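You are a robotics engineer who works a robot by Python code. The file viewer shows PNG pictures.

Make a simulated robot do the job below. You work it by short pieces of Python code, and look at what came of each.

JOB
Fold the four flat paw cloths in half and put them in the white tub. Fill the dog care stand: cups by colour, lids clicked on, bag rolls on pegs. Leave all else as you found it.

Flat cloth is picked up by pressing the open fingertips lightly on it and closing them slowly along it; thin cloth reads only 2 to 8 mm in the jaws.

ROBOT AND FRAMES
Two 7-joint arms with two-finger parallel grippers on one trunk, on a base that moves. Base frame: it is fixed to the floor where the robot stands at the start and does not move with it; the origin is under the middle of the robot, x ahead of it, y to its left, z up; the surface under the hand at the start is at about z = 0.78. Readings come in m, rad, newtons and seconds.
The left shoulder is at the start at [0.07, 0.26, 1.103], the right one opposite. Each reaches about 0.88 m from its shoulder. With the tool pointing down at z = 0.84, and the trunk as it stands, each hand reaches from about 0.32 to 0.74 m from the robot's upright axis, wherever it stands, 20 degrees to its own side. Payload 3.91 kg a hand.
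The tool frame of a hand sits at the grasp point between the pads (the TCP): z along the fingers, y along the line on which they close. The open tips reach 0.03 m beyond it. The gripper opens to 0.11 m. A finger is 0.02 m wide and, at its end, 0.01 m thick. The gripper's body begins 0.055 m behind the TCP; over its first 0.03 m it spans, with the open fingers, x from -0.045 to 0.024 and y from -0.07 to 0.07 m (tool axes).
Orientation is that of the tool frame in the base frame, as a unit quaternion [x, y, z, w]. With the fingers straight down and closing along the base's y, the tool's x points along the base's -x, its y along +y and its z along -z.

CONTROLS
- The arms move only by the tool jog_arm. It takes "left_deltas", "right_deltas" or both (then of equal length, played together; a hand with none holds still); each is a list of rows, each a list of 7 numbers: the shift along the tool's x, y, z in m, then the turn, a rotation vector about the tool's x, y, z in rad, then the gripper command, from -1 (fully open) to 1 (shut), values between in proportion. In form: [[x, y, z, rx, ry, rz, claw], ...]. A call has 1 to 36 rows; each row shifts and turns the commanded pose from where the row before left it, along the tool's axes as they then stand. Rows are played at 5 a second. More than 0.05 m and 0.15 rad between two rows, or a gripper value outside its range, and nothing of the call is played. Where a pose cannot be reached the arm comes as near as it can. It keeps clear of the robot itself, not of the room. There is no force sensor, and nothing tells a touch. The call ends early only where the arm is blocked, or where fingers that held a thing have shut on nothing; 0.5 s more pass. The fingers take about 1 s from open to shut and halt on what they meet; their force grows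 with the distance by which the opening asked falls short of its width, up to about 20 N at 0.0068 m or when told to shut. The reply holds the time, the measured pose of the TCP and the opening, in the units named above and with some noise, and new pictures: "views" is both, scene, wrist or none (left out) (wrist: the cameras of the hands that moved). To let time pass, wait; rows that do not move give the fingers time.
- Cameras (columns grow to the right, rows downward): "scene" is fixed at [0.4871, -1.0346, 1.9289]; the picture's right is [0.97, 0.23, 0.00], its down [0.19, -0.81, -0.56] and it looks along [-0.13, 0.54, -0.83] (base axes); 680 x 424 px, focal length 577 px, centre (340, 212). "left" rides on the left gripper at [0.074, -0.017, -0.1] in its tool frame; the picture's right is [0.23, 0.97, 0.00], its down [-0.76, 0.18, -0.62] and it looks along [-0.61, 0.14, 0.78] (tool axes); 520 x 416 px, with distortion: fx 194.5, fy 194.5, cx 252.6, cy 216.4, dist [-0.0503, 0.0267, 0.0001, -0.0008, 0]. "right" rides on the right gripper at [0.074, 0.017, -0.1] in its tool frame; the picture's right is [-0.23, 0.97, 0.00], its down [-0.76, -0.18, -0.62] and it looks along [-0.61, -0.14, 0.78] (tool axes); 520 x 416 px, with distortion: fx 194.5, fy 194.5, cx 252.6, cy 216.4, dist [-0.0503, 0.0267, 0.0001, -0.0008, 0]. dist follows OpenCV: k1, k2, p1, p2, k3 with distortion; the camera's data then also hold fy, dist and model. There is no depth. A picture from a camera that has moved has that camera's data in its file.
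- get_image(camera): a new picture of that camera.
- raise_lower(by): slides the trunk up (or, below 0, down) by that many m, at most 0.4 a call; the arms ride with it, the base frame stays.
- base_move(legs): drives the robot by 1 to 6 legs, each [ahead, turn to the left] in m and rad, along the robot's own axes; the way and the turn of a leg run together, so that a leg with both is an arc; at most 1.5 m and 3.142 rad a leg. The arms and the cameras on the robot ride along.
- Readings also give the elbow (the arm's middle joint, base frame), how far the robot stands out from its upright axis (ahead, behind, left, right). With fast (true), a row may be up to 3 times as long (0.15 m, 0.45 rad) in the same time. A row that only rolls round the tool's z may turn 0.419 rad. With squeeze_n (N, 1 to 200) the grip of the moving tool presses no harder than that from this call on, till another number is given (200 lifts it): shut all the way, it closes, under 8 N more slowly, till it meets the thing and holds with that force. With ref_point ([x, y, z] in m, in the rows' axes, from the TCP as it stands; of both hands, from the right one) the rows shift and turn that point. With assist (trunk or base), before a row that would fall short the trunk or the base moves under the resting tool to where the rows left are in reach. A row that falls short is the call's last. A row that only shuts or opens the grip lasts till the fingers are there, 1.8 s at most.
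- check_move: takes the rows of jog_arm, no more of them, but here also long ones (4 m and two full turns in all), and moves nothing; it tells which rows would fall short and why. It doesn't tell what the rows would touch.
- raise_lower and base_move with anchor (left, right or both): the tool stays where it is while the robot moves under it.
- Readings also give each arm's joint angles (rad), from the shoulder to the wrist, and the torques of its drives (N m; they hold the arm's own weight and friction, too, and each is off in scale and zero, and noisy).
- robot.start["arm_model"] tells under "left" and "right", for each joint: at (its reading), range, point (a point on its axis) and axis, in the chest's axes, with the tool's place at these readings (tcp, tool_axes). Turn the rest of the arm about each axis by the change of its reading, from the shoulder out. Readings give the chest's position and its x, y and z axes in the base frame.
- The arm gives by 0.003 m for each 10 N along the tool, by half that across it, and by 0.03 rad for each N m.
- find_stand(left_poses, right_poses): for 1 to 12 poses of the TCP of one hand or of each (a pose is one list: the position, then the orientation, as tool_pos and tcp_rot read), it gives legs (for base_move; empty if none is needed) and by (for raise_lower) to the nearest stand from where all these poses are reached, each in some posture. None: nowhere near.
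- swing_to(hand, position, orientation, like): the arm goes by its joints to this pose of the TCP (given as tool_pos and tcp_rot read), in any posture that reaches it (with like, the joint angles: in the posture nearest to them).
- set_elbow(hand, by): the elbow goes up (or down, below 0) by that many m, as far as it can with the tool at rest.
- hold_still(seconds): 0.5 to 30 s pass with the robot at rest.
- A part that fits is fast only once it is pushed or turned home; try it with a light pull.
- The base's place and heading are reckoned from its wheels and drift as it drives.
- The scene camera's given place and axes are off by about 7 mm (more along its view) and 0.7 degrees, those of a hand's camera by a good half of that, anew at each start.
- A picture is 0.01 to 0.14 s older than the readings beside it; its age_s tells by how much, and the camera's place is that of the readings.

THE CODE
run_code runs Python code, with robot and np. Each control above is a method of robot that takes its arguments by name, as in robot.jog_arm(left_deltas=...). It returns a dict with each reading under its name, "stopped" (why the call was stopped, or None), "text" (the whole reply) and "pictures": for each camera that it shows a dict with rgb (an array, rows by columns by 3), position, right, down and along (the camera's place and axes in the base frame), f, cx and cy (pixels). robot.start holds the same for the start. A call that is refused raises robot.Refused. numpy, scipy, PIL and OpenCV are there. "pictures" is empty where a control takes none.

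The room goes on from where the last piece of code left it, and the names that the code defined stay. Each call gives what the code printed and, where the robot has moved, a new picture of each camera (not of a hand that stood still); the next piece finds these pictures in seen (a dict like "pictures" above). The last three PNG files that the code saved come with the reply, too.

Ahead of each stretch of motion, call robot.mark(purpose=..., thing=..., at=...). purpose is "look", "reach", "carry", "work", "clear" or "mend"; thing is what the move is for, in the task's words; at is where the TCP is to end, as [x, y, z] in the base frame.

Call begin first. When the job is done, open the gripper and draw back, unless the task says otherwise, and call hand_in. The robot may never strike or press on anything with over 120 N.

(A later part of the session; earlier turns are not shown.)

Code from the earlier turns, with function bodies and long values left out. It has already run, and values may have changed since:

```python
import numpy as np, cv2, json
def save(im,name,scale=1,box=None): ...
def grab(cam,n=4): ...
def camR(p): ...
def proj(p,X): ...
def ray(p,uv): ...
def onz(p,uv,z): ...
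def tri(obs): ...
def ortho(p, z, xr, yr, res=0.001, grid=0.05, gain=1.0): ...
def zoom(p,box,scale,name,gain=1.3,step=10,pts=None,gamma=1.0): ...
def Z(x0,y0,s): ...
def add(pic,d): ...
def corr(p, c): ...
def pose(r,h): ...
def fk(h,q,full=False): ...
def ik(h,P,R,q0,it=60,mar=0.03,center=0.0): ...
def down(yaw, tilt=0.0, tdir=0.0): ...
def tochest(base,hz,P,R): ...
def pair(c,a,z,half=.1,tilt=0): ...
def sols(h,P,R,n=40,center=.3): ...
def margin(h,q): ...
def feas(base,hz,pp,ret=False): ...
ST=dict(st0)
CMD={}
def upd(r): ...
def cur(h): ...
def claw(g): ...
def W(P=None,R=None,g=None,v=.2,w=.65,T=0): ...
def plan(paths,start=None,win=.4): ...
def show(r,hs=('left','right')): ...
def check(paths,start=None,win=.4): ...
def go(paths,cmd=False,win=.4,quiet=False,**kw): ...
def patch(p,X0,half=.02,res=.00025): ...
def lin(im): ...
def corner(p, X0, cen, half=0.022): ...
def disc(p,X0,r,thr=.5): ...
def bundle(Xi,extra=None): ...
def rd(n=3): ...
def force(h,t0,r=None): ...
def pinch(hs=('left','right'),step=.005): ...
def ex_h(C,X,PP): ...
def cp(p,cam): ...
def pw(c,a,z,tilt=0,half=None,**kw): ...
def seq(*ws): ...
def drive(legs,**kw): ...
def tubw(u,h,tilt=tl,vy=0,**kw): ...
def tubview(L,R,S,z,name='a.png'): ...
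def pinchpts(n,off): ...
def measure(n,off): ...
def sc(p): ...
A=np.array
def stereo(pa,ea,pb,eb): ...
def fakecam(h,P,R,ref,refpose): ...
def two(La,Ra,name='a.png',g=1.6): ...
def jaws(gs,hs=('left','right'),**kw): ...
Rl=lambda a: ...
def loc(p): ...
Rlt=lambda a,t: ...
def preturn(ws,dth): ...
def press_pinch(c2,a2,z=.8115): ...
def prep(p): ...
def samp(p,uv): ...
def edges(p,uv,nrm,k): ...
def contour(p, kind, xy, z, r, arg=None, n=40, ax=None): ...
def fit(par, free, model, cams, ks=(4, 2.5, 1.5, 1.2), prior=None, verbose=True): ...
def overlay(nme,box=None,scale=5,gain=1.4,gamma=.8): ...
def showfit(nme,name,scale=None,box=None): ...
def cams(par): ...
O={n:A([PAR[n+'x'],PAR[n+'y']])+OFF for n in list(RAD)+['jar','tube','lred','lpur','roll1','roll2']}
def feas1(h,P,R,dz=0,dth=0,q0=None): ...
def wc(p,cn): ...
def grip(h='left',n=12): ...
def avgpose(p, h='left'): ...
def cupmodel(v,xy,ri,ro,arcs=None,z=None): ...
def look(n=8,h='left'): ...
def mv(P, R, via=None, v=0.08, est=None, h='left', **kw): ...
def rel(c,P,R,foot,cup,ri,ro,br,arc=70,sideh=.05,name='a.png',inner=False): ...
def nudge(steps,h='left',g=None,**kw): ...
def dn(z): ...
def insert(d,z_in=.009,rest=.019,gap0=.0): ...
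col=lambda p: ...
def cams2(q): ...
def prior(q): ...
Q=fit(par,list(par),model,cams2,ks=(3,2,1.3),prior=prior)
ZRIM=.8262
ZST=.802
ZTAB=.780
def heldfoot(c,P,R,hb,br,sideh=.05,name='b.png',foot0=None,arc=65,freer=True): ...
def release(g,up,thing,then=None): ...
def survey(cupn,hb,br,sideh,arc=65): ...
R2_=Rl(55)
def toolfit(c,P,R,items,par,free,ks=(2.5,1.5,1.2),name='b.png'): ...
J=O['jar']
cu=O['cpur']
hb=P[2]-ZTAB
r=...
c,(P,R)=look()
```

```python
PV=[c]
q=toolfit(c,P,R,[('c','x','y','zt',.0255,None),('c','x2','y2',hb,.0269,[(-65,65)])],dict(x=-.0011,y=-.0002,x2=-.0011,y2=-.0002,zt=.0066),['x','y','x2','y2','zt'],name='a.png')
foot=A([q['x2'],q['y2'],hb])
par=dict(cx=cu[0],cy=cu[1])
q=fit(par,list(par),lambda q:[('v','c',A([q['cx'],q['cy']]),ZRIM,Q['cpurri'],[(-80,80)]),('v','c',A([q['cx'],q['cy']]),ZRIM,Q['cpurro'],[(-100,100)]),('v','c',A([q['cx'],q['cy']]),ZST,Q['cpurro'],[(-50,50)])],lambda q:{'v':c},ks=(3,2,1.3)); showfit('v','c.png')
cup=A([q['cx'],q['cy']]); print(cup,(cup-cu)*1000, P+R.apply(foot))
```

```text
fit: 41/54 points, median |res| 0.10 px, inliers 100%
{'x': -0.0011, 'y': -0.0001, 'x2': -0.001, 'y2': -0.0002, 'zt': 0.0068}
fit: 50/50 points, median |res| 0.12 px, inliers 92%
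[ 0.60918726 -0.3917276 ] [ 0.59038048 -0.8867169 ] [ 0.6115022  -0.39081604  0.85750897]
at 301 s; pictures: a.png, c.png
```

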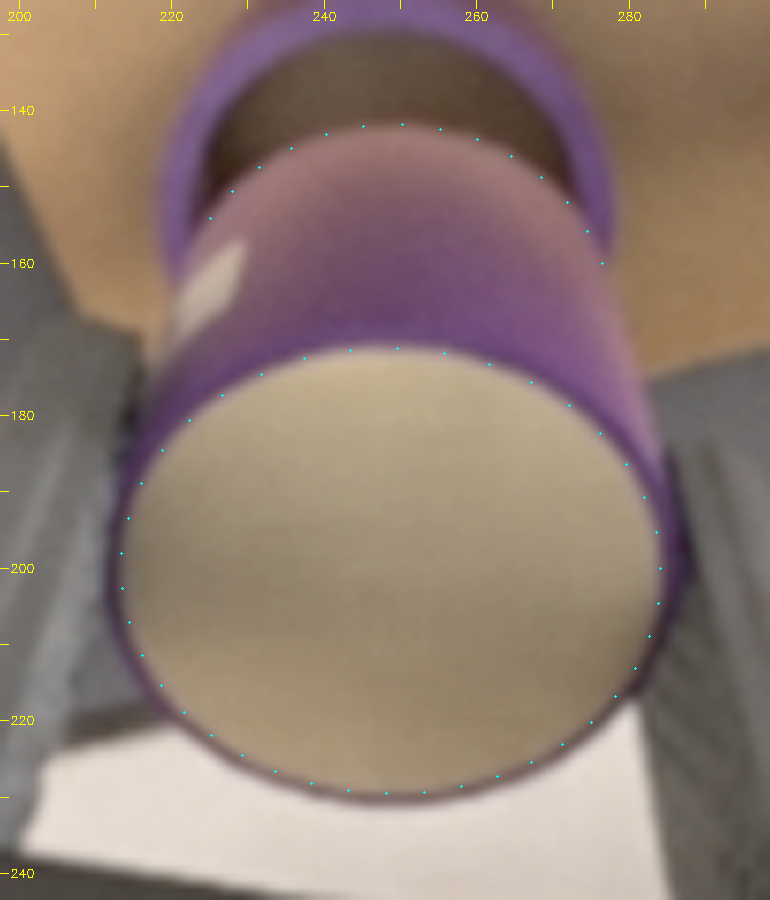

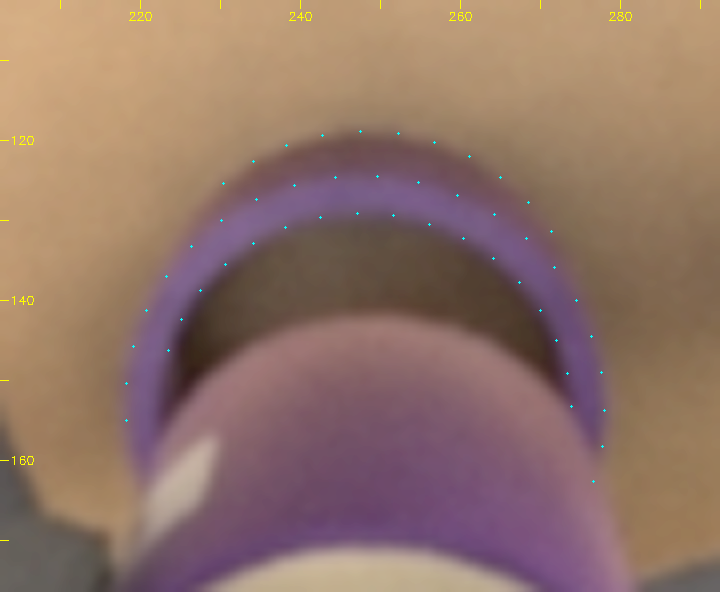

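```python
tgt=np.r_[cup,ZRIM+.003]-R2_.apply(foot)
r=mv(tgt,R2_,v=.05,est=(P,R))
c5,(P5,R5_)=look(); PV.append(c5)
d=rel(c5,P5,R5_,foot,cup,Q['cpurri'],Q['cpurro'],.0269)
```

```text
t 302.4 stopped: None base [-0.0645, -0.5005, -0.318] chest 1.2258
  left [ 0.6089 -0.391   0.8913] gap 0.0533 err mm [ 0.4 -0.   0.8] deg 0.2 q [1.642, 0.559, -2.059, 1.267, -1.136, 0.204, 2.016] tq [15.9, 0.31, 8.03, -1.52, 0.21, -0.14, -0.25]
fit: 58/60 points, median |res| 0.27 px, inliers 79%
cup 0.6094 -0.3917 foot [ 0.6093 -0.3919  0.83  ] to go mm [0.1  0.24] tilt [ 2.6e-03 -8.0e-04 -1.0e+00]
at 302 s; pictures: scene, left, a.png
```

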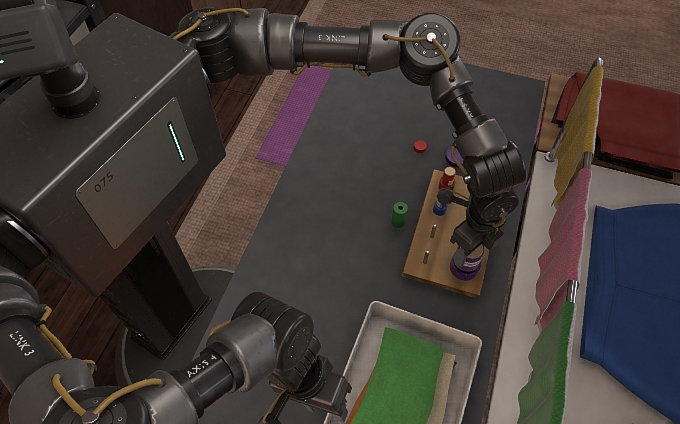

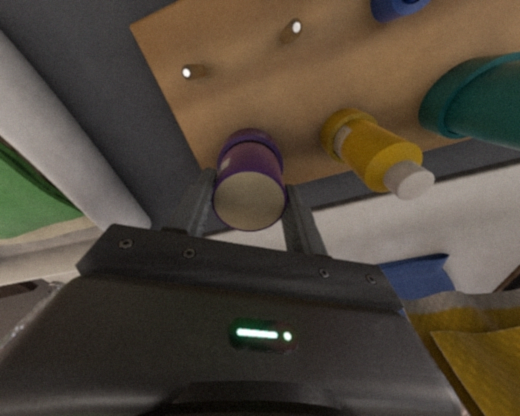

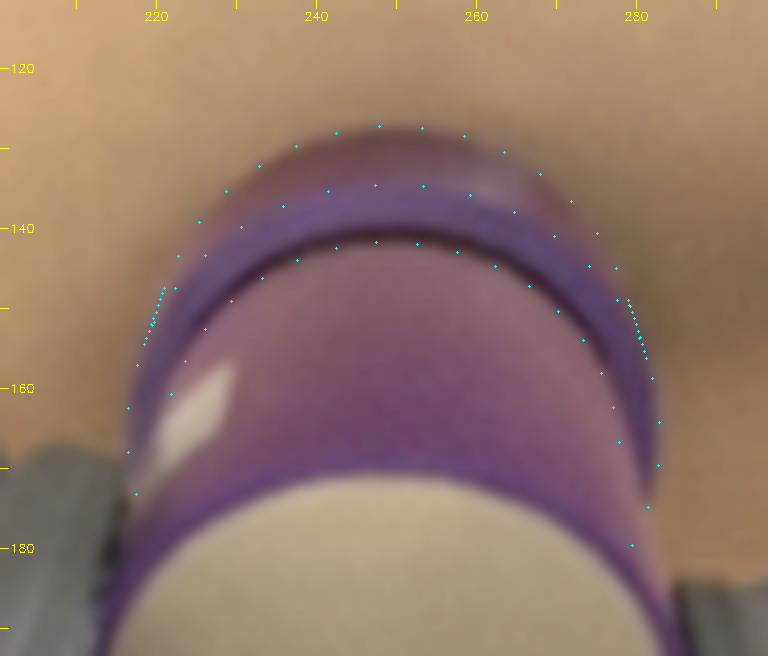

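```python
CMD['left']=(P5,R2_)
ok=insert(d,z_in=.009,rest=.0195)
c,(P,R)=look(); PV.append(c); print(ok,P,P[2]-hb); zoom(c,(150,0,400,250),4,'a.png',gain=1.2,gamma=.8)
```

```text
t 303.6 stopped: None base [-0.0645, -0.5005, -0.318] chest 1.2258
  left [ 0.6092 -0.3907  0.8822] gap 0.0533 err mm [ 0.6  0.2 -0.1] deg 0.2 q [1.625, 0.557, -2.059, 1.257, -1.122, 0.197, 2.012] tq [16.09, 0.78, 7.89, -1.16, -0.22, 0.03, -0.14]
lag mm -0.1 F [ 2.  -0.5 -1.6]
t 304.6 stopped: None base [-0.0645, -0.5005, -0.318] chest 1.2258
  left [ 0.609  -0.3913  0.8633] gap 0.0533 err mm [ 0.4 -0.4  0.5] deg 0.2 q [1.587, 0.545, -2.061, 1.227, -1.098, 0.185, 2.002] tq [15.23, -0.11, 6.96, -1.06, -0.19, 0.15, -0.31]
lag mm 0.5 F [2.1 0.2 0.3]
True [ 0.60845478 -0.39136729  0.86324144] 0.8019703177405764
at 305 s; pictures: scene, left, a.png
```

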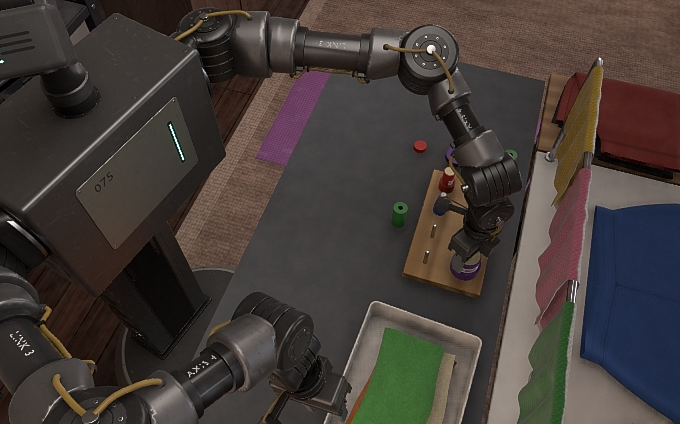

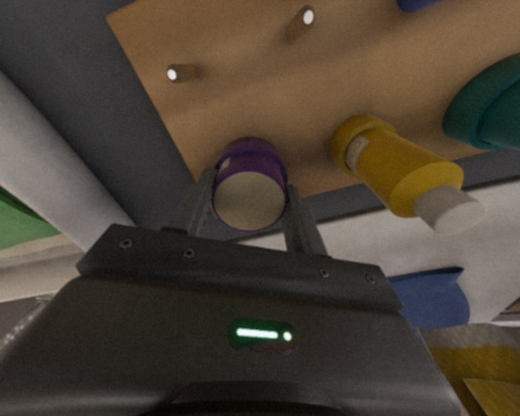

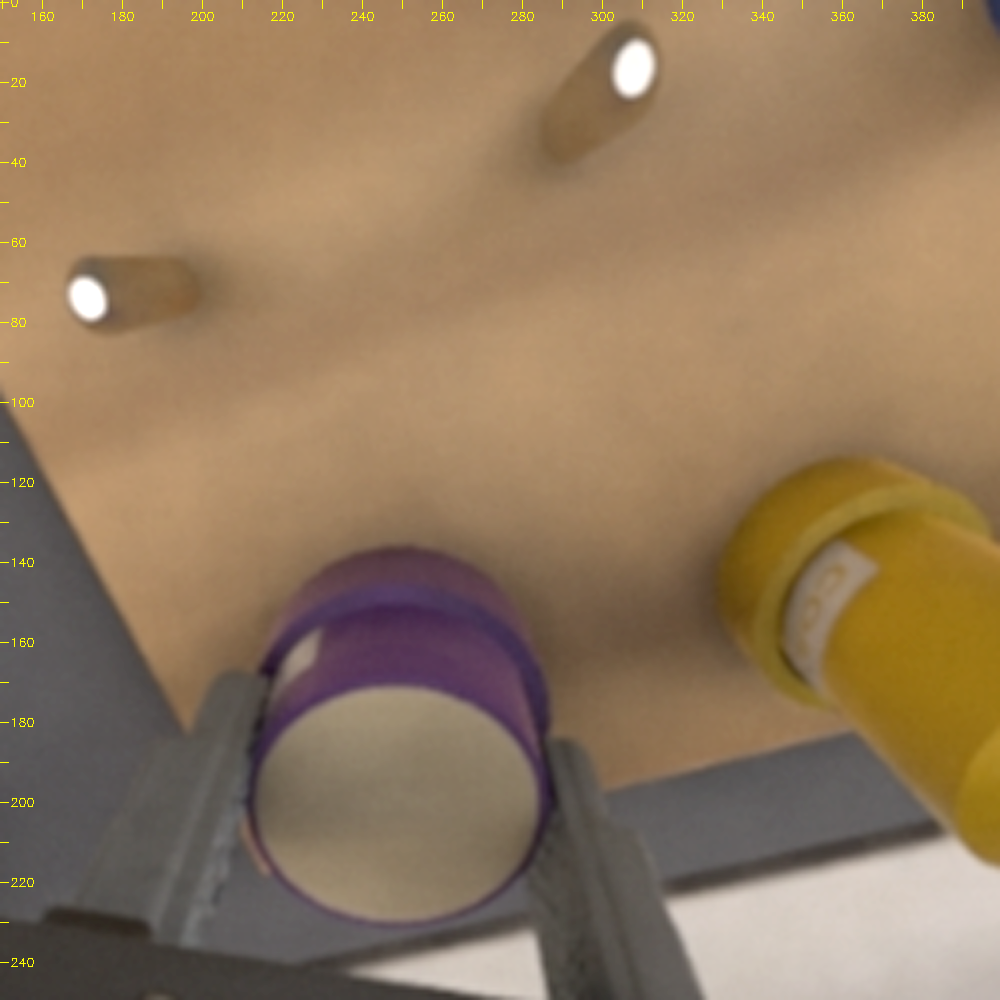

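```python
O['jar']=(P+R.apply([-.0011,-.0001,.0067]))[:2]; ZJ=P[2]-.0067; print(O['jar'],ZJ)
release(.078,.055,'purple jar')
L=O['lpur']+A([.002,-.002])
robot.mark(purpose='reach',thing='purple lid',at=[float(L[0]),float(L[1]),.812])
r=go({'left':[W(A([.57,-.385,.935]),R2_,v=.2),W(A([.515,-.31,.94]),v=.25),W(A([.51,-.15,.94]),v=.25),W(np.r_[L,.90],v=.2),W(np.r_[L,.85],v=.12)]})
c,(P,R)=look(); zoom(c,(150,60,370,260),5,'b.png',gain=1.2,gamma=.8)
```

```text
[ 0.60931951 -0.39208857] 0.8565414359929343
t 309.9 stopped: None base [-0.0645, -0.5005, -0.318] chest 1.2247
  left [ 0.5578 -0.0719  0.8491] gap 0.0781 err mm [ 0.3 -0.7 -0.9] deg 0.4 q [1.607, 1.141, -2.18, 1.264, -1.016, 0.199, 1.445] tq [9.97, -0.83, 7.27, -1.27, 0.11, -0.03, -0.17]
at 310 s; pictures: scene, left, b.png
```

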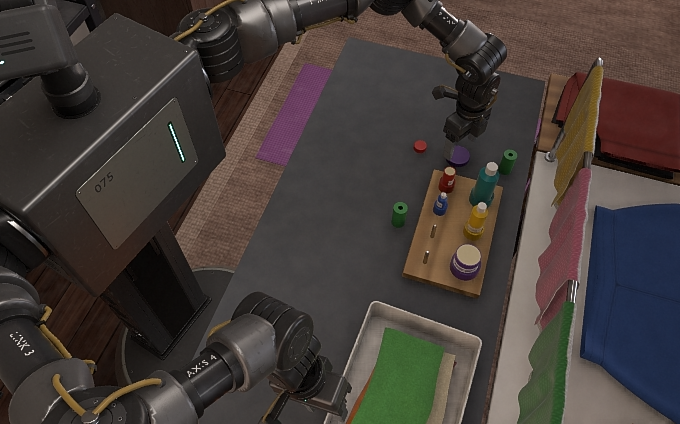

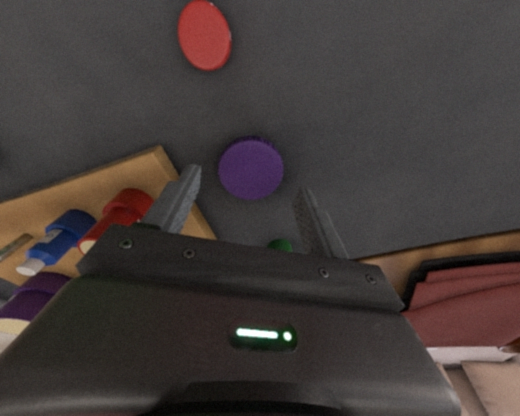

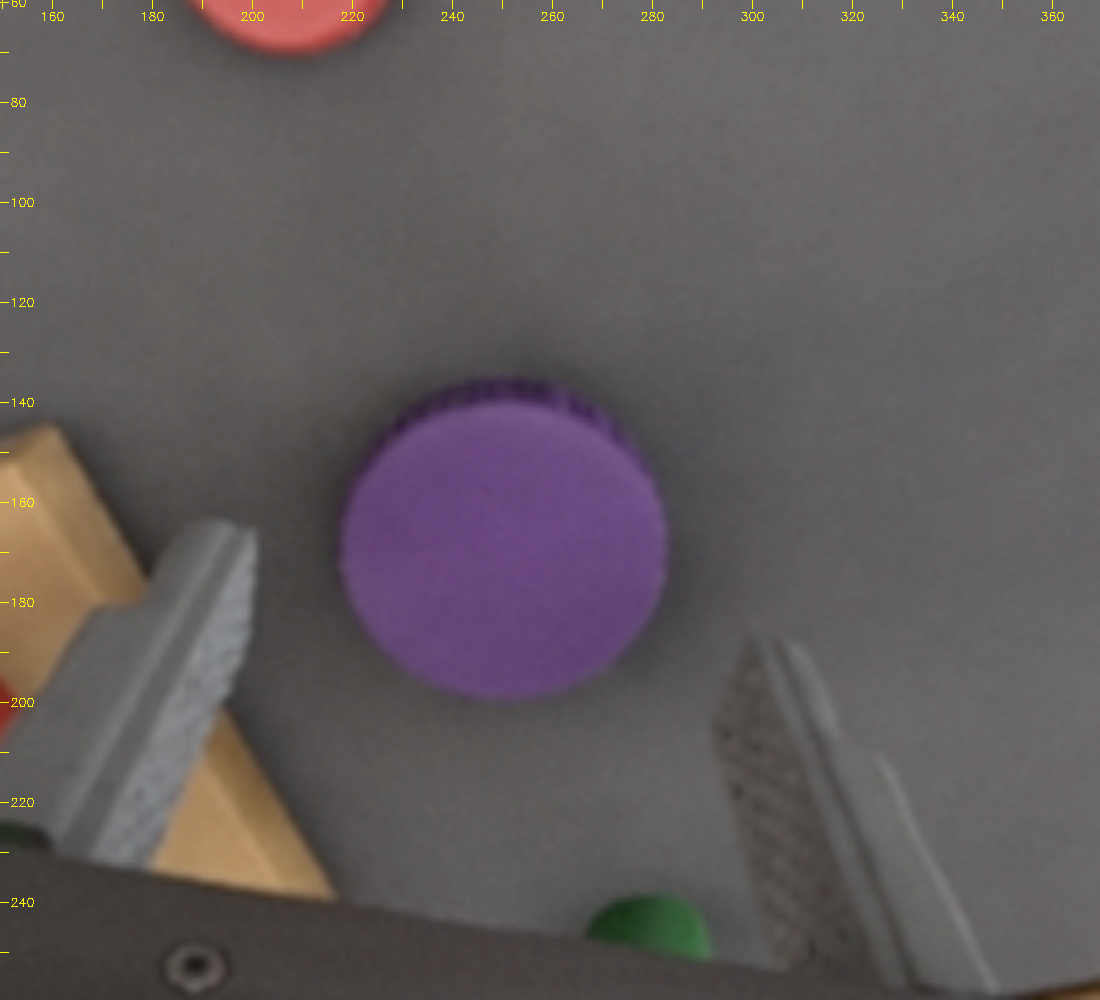

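```python
par=dict(x=L[0],y=L[1],zt=.7935,r=.0295)
q=fit(par,list(par),lambda q:[('v','c',A([q['x'],q['y']]),q['zt'],q['r'],None),('v','c',A([q['x'],q['y']]),ZTAB,q['r'],[(-50,50)])],lambda q:{'v':c},ks=(3,2,1.3)); showfit('v','a.png'); print(q); LQ=q
par=dict(x=O['lred'][0]+.002,y=O['lred'][1]-.002,zt=.7935,r=.0158)
q2=fit(par,['x','y','r'],lambda q:[('v','c',A([q['x'],q['y']]),q['zt'],q['r'],None)],lambda q:{'v':c},ks=(4,3,2,1.3)); showfit('v','c.png'); print(q2)
for uv in [(160,145),(180,177),(216,239)]: print(onz(c,uv,ZTAB))
```

```text
fit: 51/51 points, median |res| 0.16 px, inliers 94%
{'x': np.float64(0.5574806220136729), 'y': np.float64(-0.07132252842120997), 'zt': np.float64(0.7942210632358557), 'r': np.float64(0.029456448496479132)}
fit: 33/40 points, median |res| 0.21 px, inliers 82%
{'x': np.float64(0.4607041346442697), 'y': np.float64(-0.06289648969305359), 'zt': 0.7935, 'r': np.float64(0.01609129507487414)}
[[ 0.5067758  -0.13982746  0.78      ]]
[[ 0.54105326 -0.14183495  0.78      ]]
[[ 0.63306531 -0.15095     0.78      ]]
at 310 s; pictures: a.png, c.png
```

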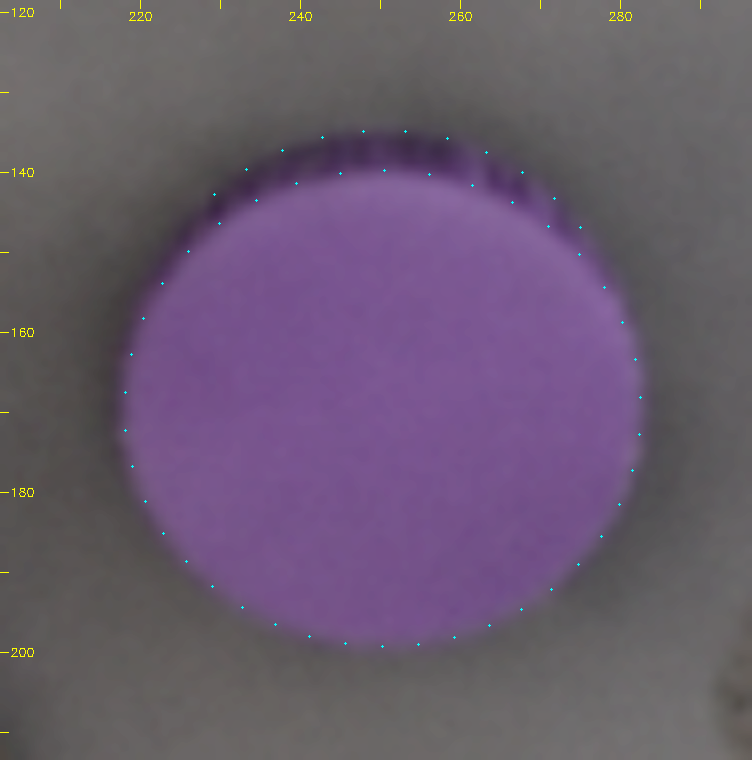

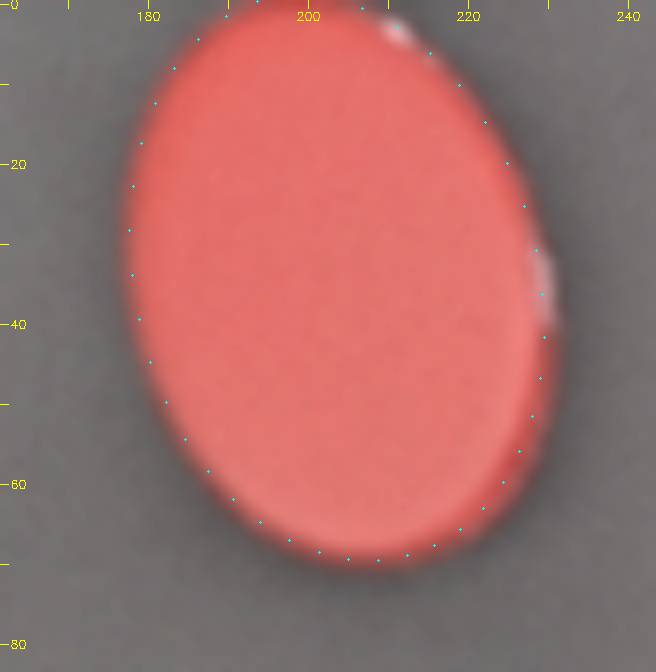

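```python
O['lpur']=L=A([LQ['x'],LQ['y']]); O['lred']=A([q2['x'],q2['y']])
r=mv(np.r_[L,.8128],R2_,via=[W(np.r_[L,.825],R2_,v=.08)],v=.04,est=(P,R))
if not r['stopped']:
    r=grip(n=20)
    c,(P,R)=look(); print(P,R.apply([0,0,1])); hl=P[2]-ZTAB
    q=toolfit(c,P,R,[('c','x','y','zt',.02946,[(-65,65),(115,245)]),('c','x','y',hl,.02946,[(-55,55)])],dict(x=0.,y=0.,zt=P[2]-.7942),['x','y','zt'],ks=(4,2.5,1.3),name='a.png')
```

```text
t 311.4 stopped: None base [-0.0645, -0.5005, -0.318] chest 1.2247
  left [ 0.5577 -0.0711  0.8129] gap 0.0781 err mm [0.2 0.2 0.1] deg 0.2 q [1.497, 1.105, -2.168, 1.196, -0.927, 0.223, 1.45] tq [10.31, 1.68, 6.83, -1.98, 0.18, 0.1, -0.29]
t 312.7 stopped: None base [-0.0645, -0.5005, -0.318] chest 1.2247
  left [ 0.5581 -0.0709  0.8125] gap 0.058 err mm [ 0.6  0.4 -0.3] deg 0.3 q [1.496, 1.101, -2.169, 1.19, -0.93, 0.223, 1.445] tq [10.42, 1.54, 6.48, -1.66, 0.08, -0.1, -0.19]
[ 0.5575781  -0.07110575  0.81272096] [-2.22556130e-03  2.79205614e-04 -9.99997484e-01]
fit: 40/40 points, median |res| 0.14 px, inliers 90%
{'x': 0.0, 'y': -0.0001, 'zt': 0.0187}
at 313 s; pictures: scene, left, a.png
```

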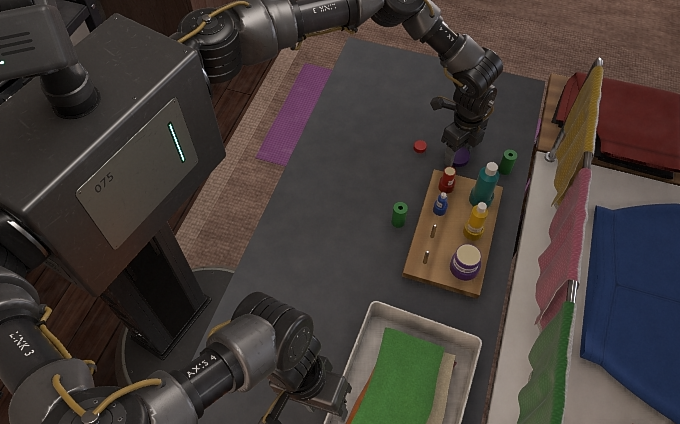

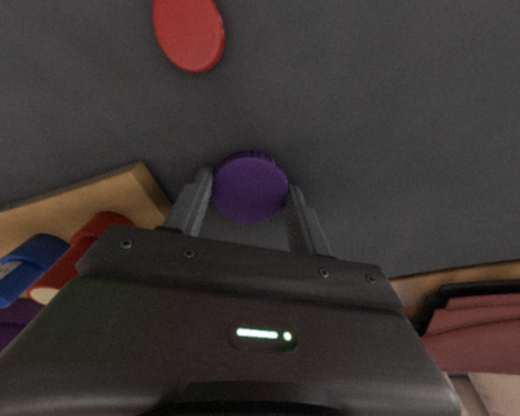

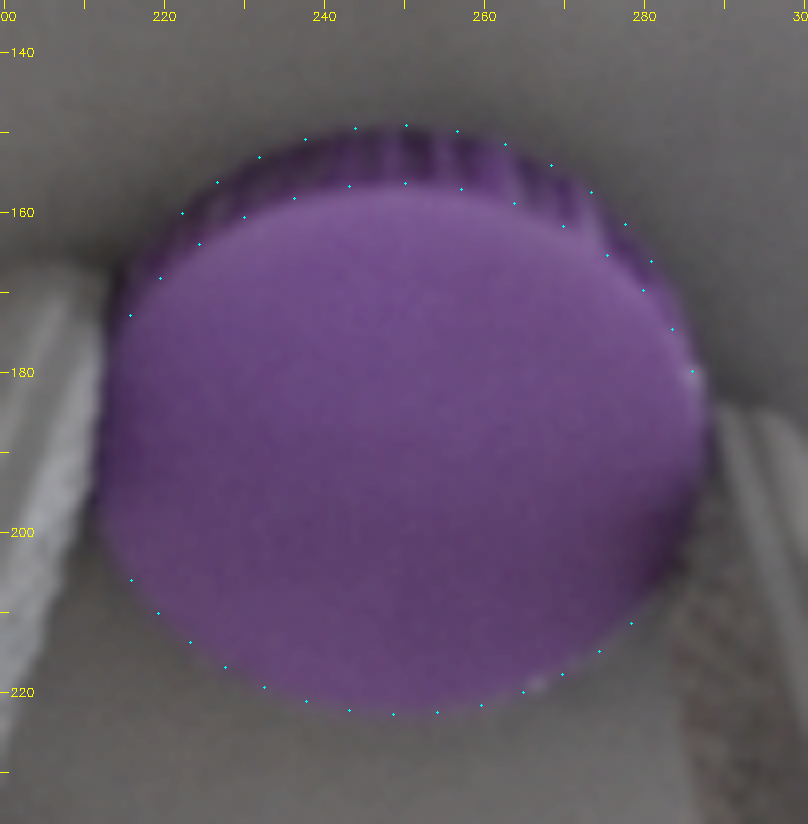

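```python
Jc=O['jar']; lidz=(q['zt'],hl)
robot.mark(purpose='carry',thing='purple lid',at=[float(Jc[0]),float(Jc[1]),.889])
r=go({'left':[W(np.r_[L,.87],R2_,v=.15),W(A([.52,-.10,.935]),v=.22),W(A([.515,-.29,.94]),v=.25),W(A([.565,-.388,.94]),v=.2),W(np.r_[Jc,.917],v=.08)]})
c,(P,R)=look(); zoom(c,(170,90,330,240),6,'b.png',gain=1.2,gamma=.8)
q=toolfit(c,P,R,[('c','x','y','zt',.02946,[(-65,65),(115,245)]),('c','x','y',hl,.02946,[(-55,55)])],dict(x=0.,y=0.,zt=.0187),['x','y','zt'],ks=(2.5,1.3),name='a.png')
```

```text
t 316.8 stopped: None base [-0.0645, -0.5005, -0.318] chest 1.227
  left [ 0.6102 -0.3911  0.9193] gap 0.058 err mm [0.9 1.  2.3] deg 0.6 q [1.695, 0.571, -2.059, 1.292, -1.168, 0.234, 2.03] tq [16.5, -0.95, 8.29, -1.79, -0.02, 0.13, -0.16]
fit: 36/40 points, median |res| 0.19 px, inliers 81%
{'x': -0.0003, 'y': -0.0002, 'zt': 0.0194}
at 317 s; pictures: scene, left, b.png, a.png
```

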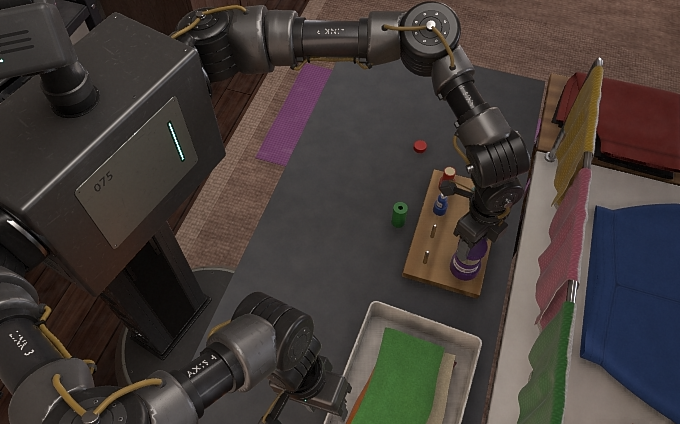

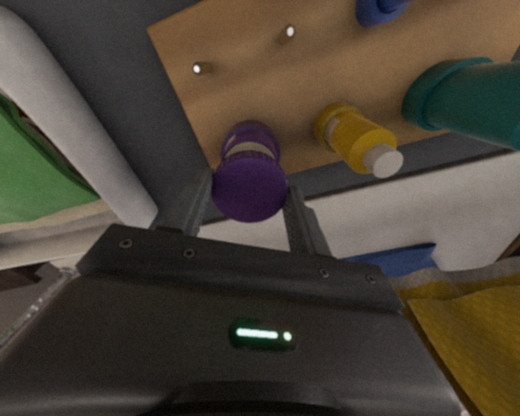

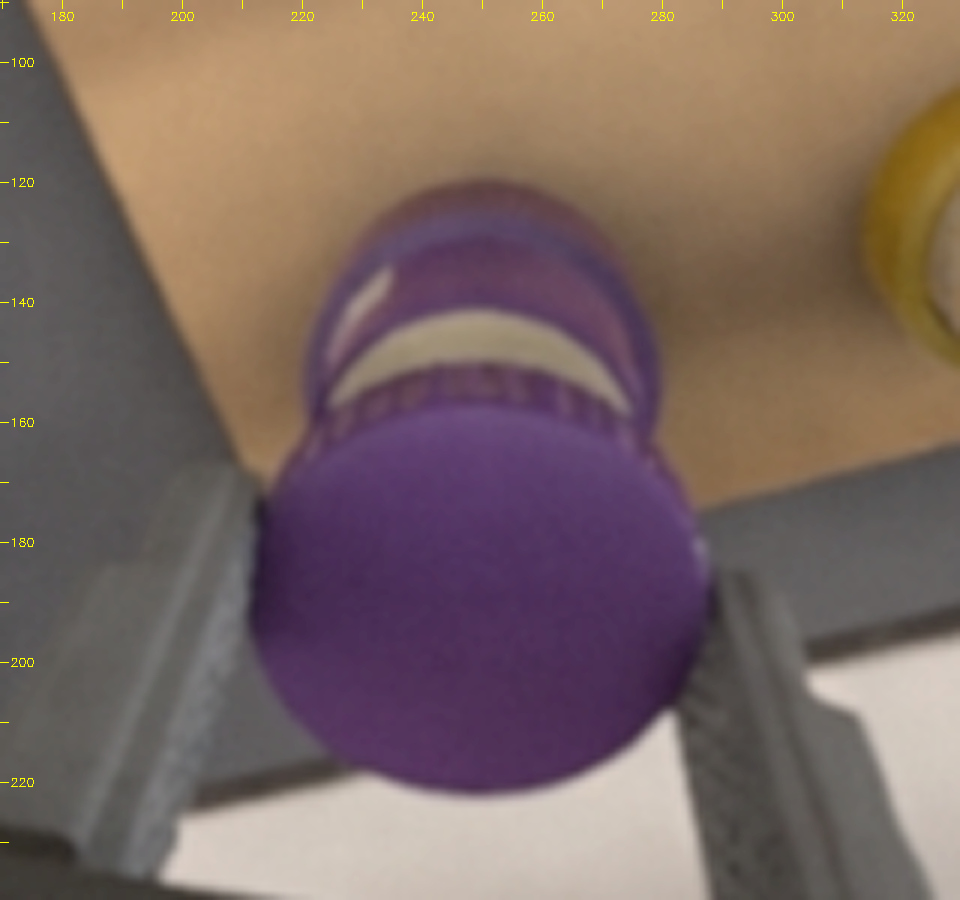

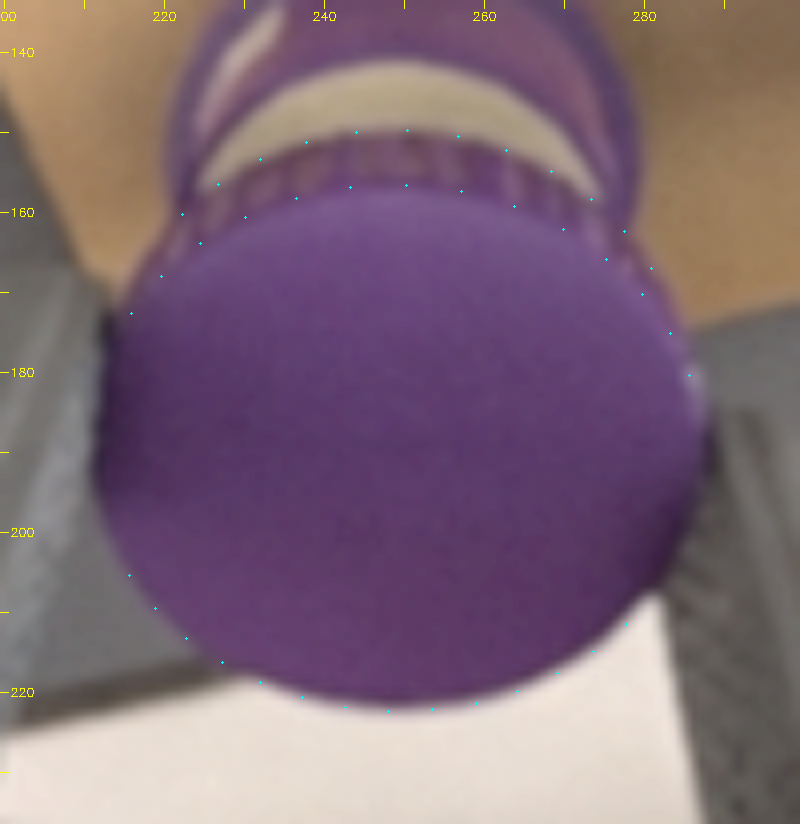

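```python
PV.append(c)
par=dict(x=Jc[0],y=Jc[1])
qq=fit(par,list(par),lambda q:[('v','c',A([q['x'],q['y']]),ZJ,.0255,[(-60,60)])],lambda q:{'v':c},ks=(2.5,1.5,1.2)); showfit('v','c.png'); jc=A([qq['x'],qq['y']]); print(jc,(jc-Jc)*1000)
jc=(jc+Jc)/2
foot=A([-.0002,-.0002,hl])
tgt=np.r_[jc,ZJ+.003]-R2_.apply(foot)
r=mv(tgt,R2_,v=.05,est=(P,R))
c5,(P5,R5_)=look(); PV.append(c5)
d=rel(c5,P5,R5_,foot,A([0.6094,-0.3917]),Q['cpurri'],Q['cpurro'],.02946); print('vs jar', (jc-(P5+R5_.apply(foot))[:2])*1000)
```

```text
fit: 13/13 points, median |res| 0.08 px, inliers 100%
[ 0.60928257 -0.39203523] [-0.03694158  0.05334383]
t 318.1 stopped: None base [-0.0645, -0.5005, -0.318] chest 1.227
  left [ 0.6103 -0.3919  0.8933] gap 0.058 err mm [ 1.  -0.1  1. ] deg 0.4 q [1.644, 0.557, -2.061, 1.262, -1.133, 0.209, 2.012] tq [15.71, -0.46, 7.56, -1.69, 0.19, 0.11, -0.25]
fit: 57/60 points, median |res| 0.18 px, inliers 84%
cup 0.6094 -0.392 foot [ 0.6099 -0.3924  0.8607] to go mm [-0.47  0.45] tilt [ 0.0034 -0.005  -1.    ]
vs jar [-0.59000617  0.3526185 ]
at 318 s; pictures: scene, left, c.png, a.png
```

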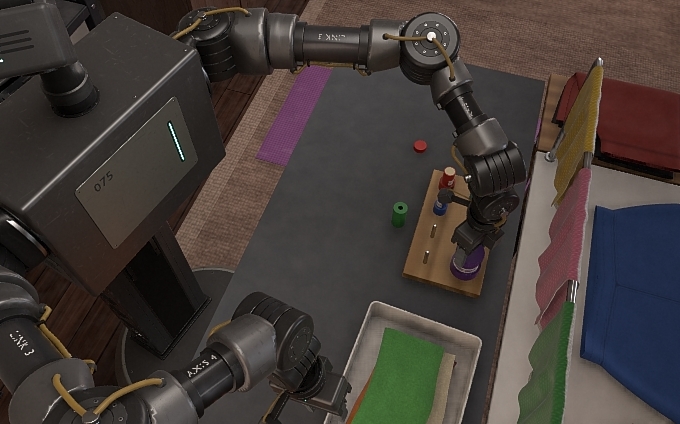

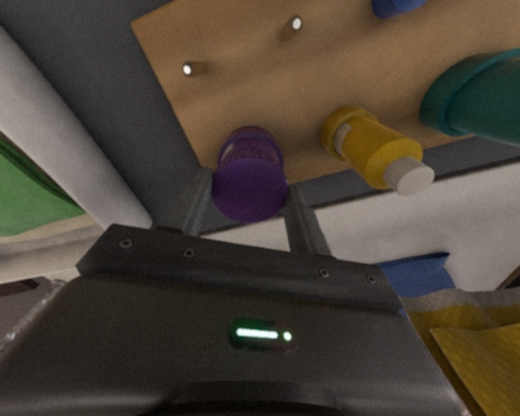

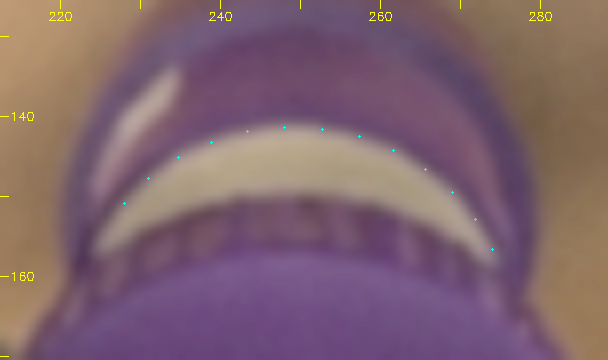

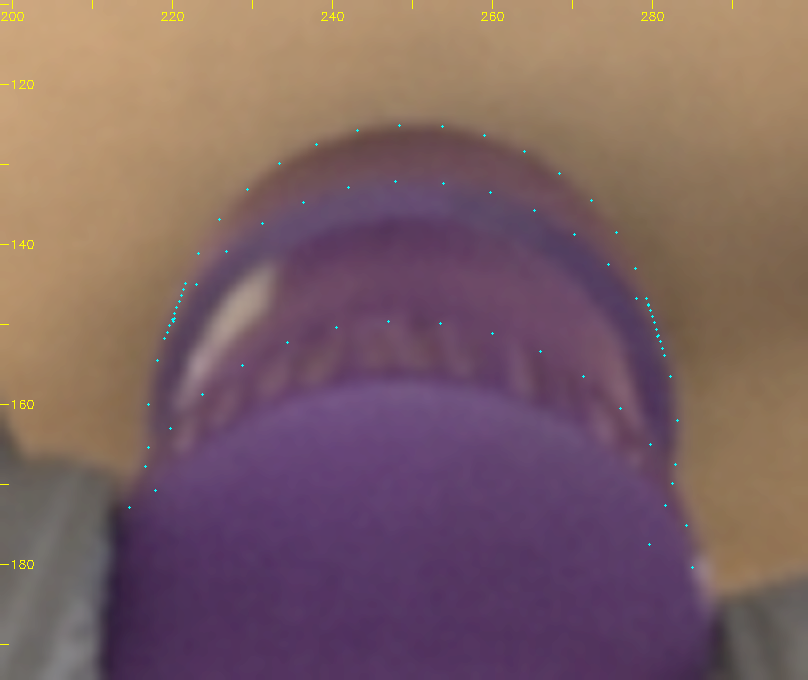

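```python
robot.mark(purpose='work',thing='purple lid',at=[float(jc[0]),float(jc[1]),.877])
CMD['left']=(P5,R2_); t0=A(ST['left_joint torques']); z0=P5[2]
def st(tag=''):
    P_=cur('left')[0]; print(tag,'z %.4f cmd %.4f lag %.1f'%(P_[2],CMD['left'][0][2],(P_[2]-CMD['left'][0][2])*1000),'F',force('left',t0).round(1))
r=nudge([A([-.0005,.0004,0]),dn(.003),dn(.003),dn(.003)]); st()
if cur('left')[0][2]-CMD['left'][0][2]<.0015 and not r['stopped']:
    r=nudge([dn(.003),dn(.003),dn(.002)]); st()
c,(P,R)=look(); zoom(c,(190,110,310,240),7,'b.png',gain=1.2,gamma=.8); print(P)
q=toolfit(c,P,R,[('c','x','y','zt',.02946,[(-65,65),(115,245)])],dict(x=0.,y=0.,zt=.019),['x','y','zt'],ks=(2.5,1.3),name='a.png'); print('lid top',P[2]-q['zt'])
```

```text
t 319.3 stopped: None base [-0.0645, -0.5005, -0.318] chest 1.227
  left [ 0.609  -0.3918  0.8842] gap 0.058 err mm [-0.2 -0.2 -0.2] deg 0.4 q [1.627, 0.557, -2.061, 1.257, -1.121, 0.201, 2.012] tq [15.72, 0.86, 7.54, -1.67, 0.11, -0.16, -0.25]
 z 0.8842 cmd 0.8844 lag -0.2 F [-0.3 -1.4 -0. ]
t 320.2 stopped: None base [-0.0645, -0.5005, -0.316] chest 1.2271
  left [ 0.6088 -0.3918  0.8807] gap 0.058 err mm [-0.4 -0.2  4.3] deg 0.4 q [1.616, 0.553, -2.059, 1.246, -1.115, 0.199, 2.005] tq [12.13, 0.09, 5.9, -0.94, 0.54, -0.06, -0.22]
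 z 0.8807 cmd 0.8764 lag 4.3 F [-1.1 -0.2  7.6]
[ 0.60835439 -0.39191465  0.88060093]
fit: 27/28 points, median |res| 0.17 px, inliers 89%
{'x': -0.0011, 'y': -0.0001, 'zt': 0.0204}
lid top 0.8601730589591132
at 320 s; pictures: scene, left, b.png, a.png
```

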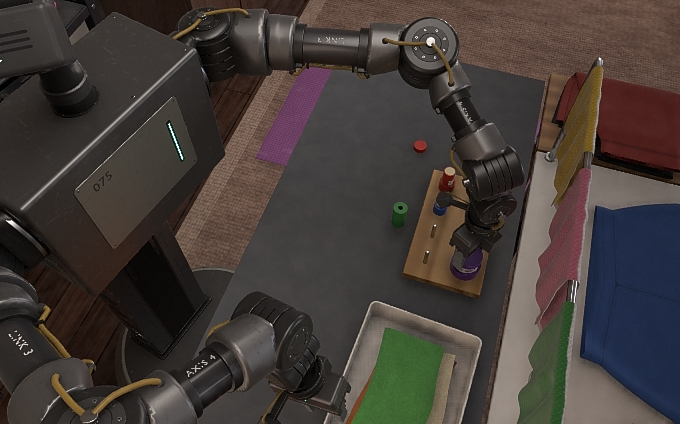

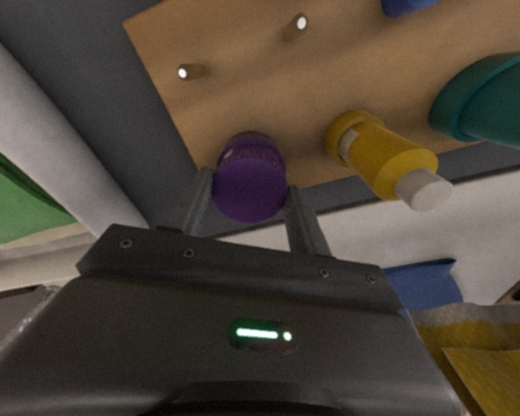

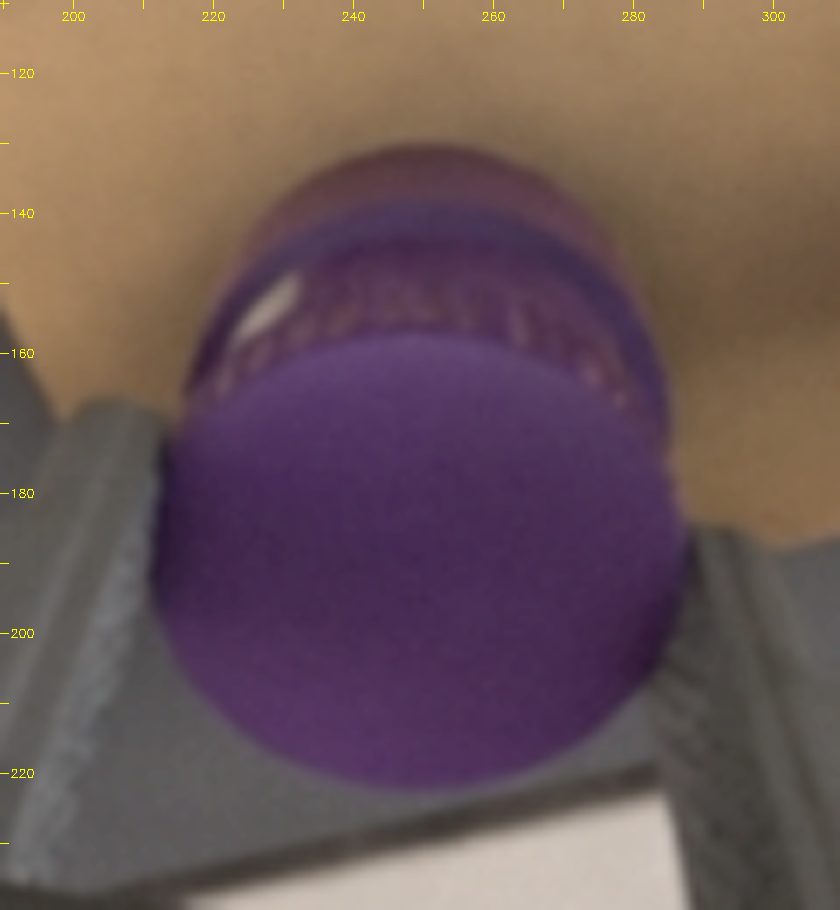

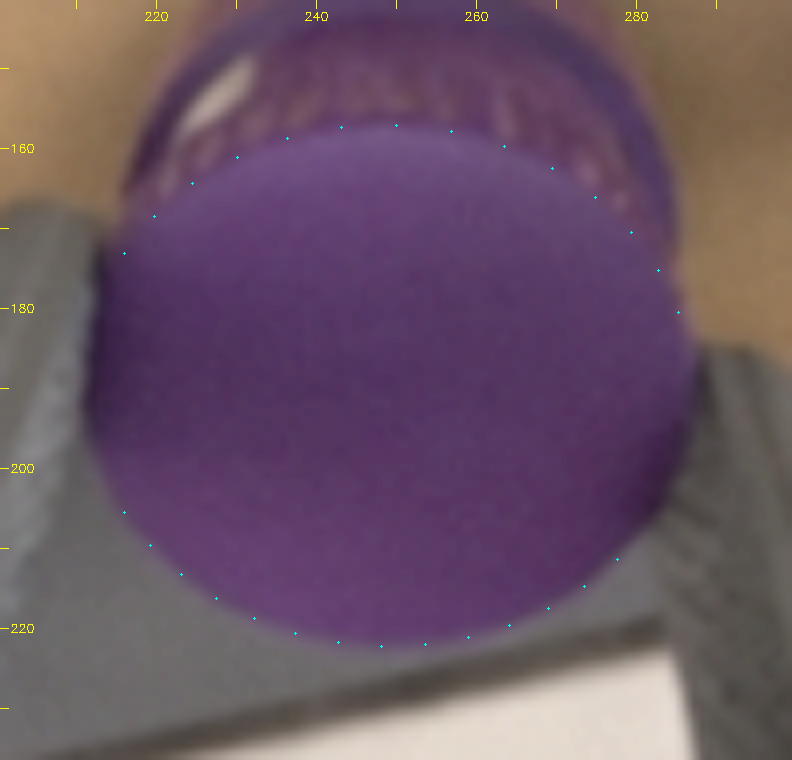

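```python
r=nudge([dn(.003),dn(.003)]); st()
c,(P,R)=look(); print(P); print(r['text'][:300])
q=toolfit(c,P,R,[('c','x','y','zt',.02946,[(-65,65),(115,245)])],dict(x=0.,y=0.,zt=.019),['x','y','zt'],ks=(2.5,1.3),name='a.png'); print('lid top',P[2]-q['zt'])
```

```text
t 320.9 stopped: None base [-0.0645, -0.5005, -0.316] chest 1.2271
  left [ 0.609  -0.3917  0.8796] gap 0.058 err mm [-0.2 -0.1  9.2] deg 0.2 q [1.611, 0.543, -2.063, 1.227, -1.121, 0.206, 1.998] tq [9.38, -1.63, 4.72, -0.25, 0.95, -0.04, -0.29]
 z 0.8796 cmd 0.8704 lag 9.2 F [-2.   1.7 13.8]
[ 0.60846691 -0.39188867  0.87951869]
t: 320.9
left_tool_pos: [0.609, -0.3917, 0.8796]
left_tcp_rot: [0.301, 0.954, 0.001, -0.001]
left_finger_gap: 0.058
left_joint angles: [1.611, 0.543, -2.063, 1.227, -1.121, 0.206, 1.998]
left_joint torques: [9.38, -1.63, 4.72, -0.25, 0.95, -0.04, -0.29]
left_elbow: [0.457, -0.217, 1.224]
right_tool_
fit: 27/28 points, median |res| 0.09 px, inliers 89%
{'x': -0.0014, 'y': -0.0001, 'zt': 0.0208}
lid top 0.8587062707550566
at 321 s; pictures: scene, a.png
```

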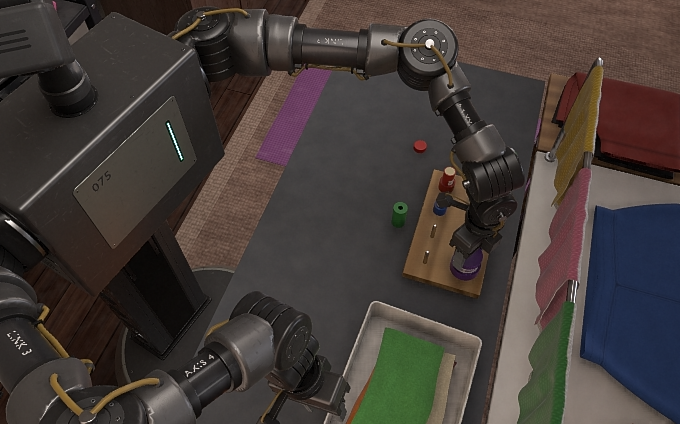

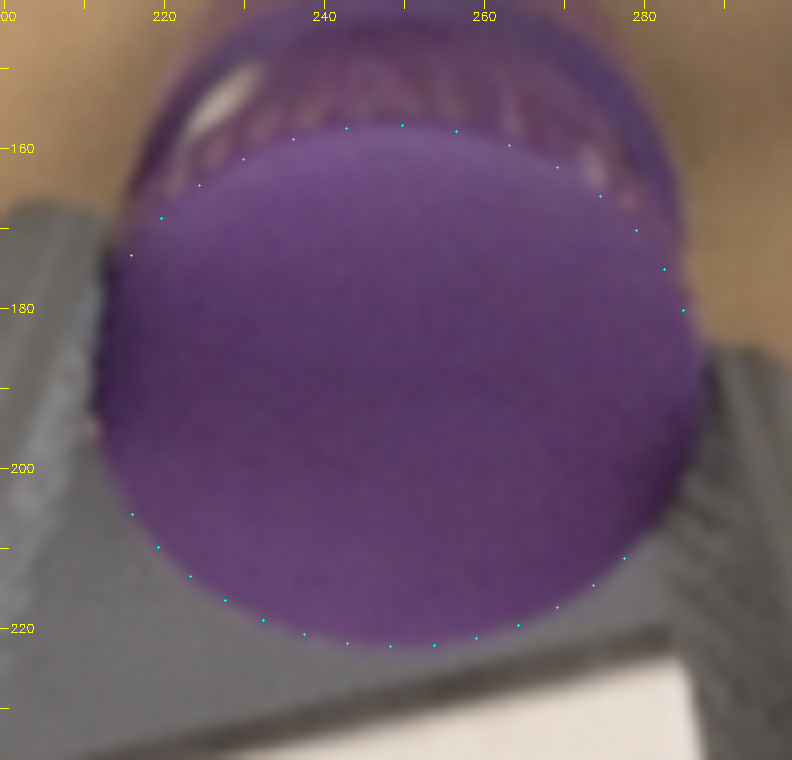

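```python
r=nudge([dn(.003),dn(.003),dn(.003)]); st()
c,(P,R)=look(); print(P)
q=toolfit(c,P,R,[('c','x','y','zt',.02946,[(-65,65),(115,245)])],dict(x=0.,y=0.,zt=.019),['x','y','zt'],ks=(2.5,1.3),name='a.png'); print('lid top',P[2]-q['zt'])
```

```text
t 321.8 stopped: None base [-0.0645, -0.5005, -0.316] chest 1.227
  left [ 0.6096 -0.3919  0.874 ] gap 0.058 err mm [ 0.4 -0.3 12.6] deg 0.4 q [1.599, 0.539, -2.061, 1.215, -1.112, 0.199, 1.998] tq [6.64, -1.87, 3.05, 0.16, 1.12, 0.49, -0.34]
 z 0.8740 cmd 0.8614 lag 12.6 F [-1.3  2.4 18.8]
[ 0.60923035 -0.39201624  0.87410618]
fit: 12/28 points, median |res| 0.20 px, inliers 75%
{'x': 0.0019, 'y': -0.0005, 'zt': 0.0085}
lid top 0.8656270726265919
at 322 s; pictures: scene, left, a.png
```

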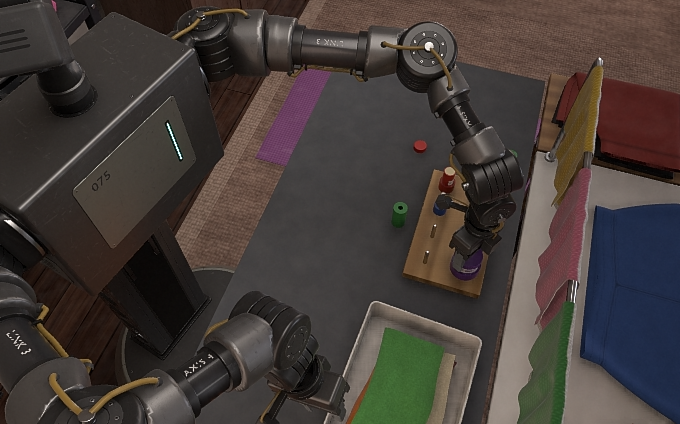

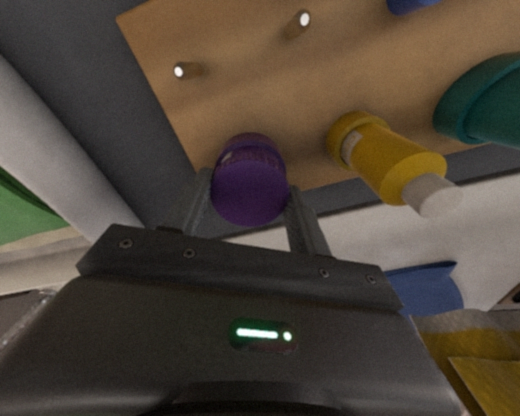

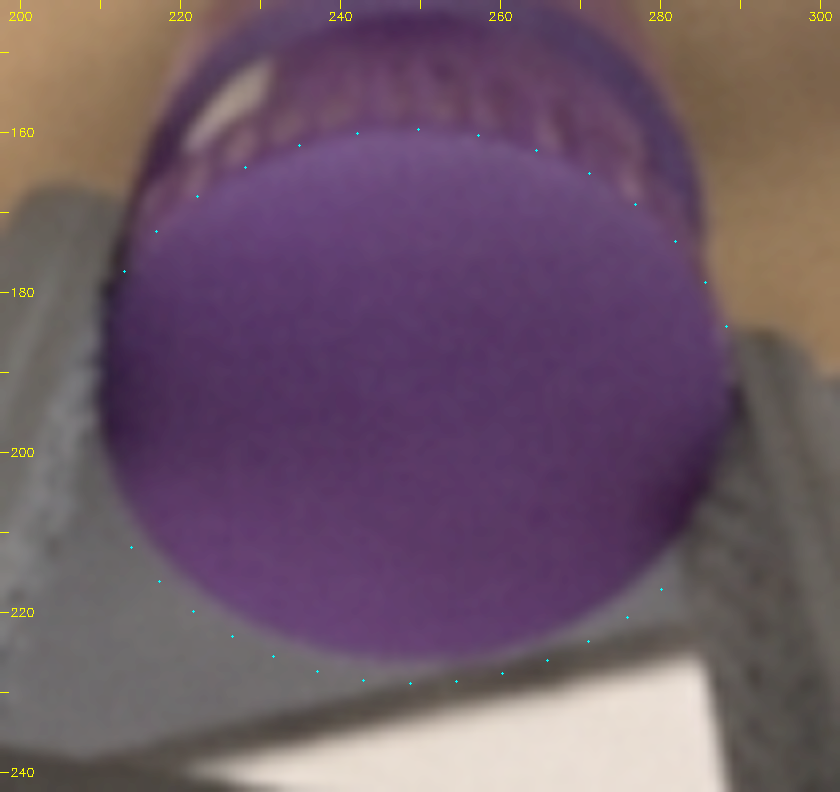

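```python
q=toolfit(c,P,R,[('c','x','y','zt',.02946,[(-65,65),(115,245)])],dict(x=-0.0005,y=0.,zt=.015),['x','y','zt'],ks=(3,2,1.3),name='a.png'); print('lid top',P[2]-q['zt'])
# with the centre fixed at the jar's
par=dict(z=.860,r=.0293)
qq=fit(par,list(par),lambda q:[('v','c',jc,q['z'],q['r'],[(-65,65),(115,245)])],lambda q:{'v':c},ks=(3,2,1.2)); showfit('v','c.png'); print(qq)
s=grab('scene',10); zoom(s,(435,225,495,295),12,'b.png',gain=1.3,gamma=.8)
```

```text
fit: 24/28 points, median |res| 0.18 px, inliers 83%
{'x': -0.0006, 'y': -0.0001, 'zt': 0.0149}
lid top 0.8592448684904407
fit: 23/28 points, median |res| 0.20 px, inliers 91%
{'z': np.float64(0.8601856941289096), 'r': np.float64(0.029205916482833532)}
at 322 s; pictures: a.png, c.png, b.png
```

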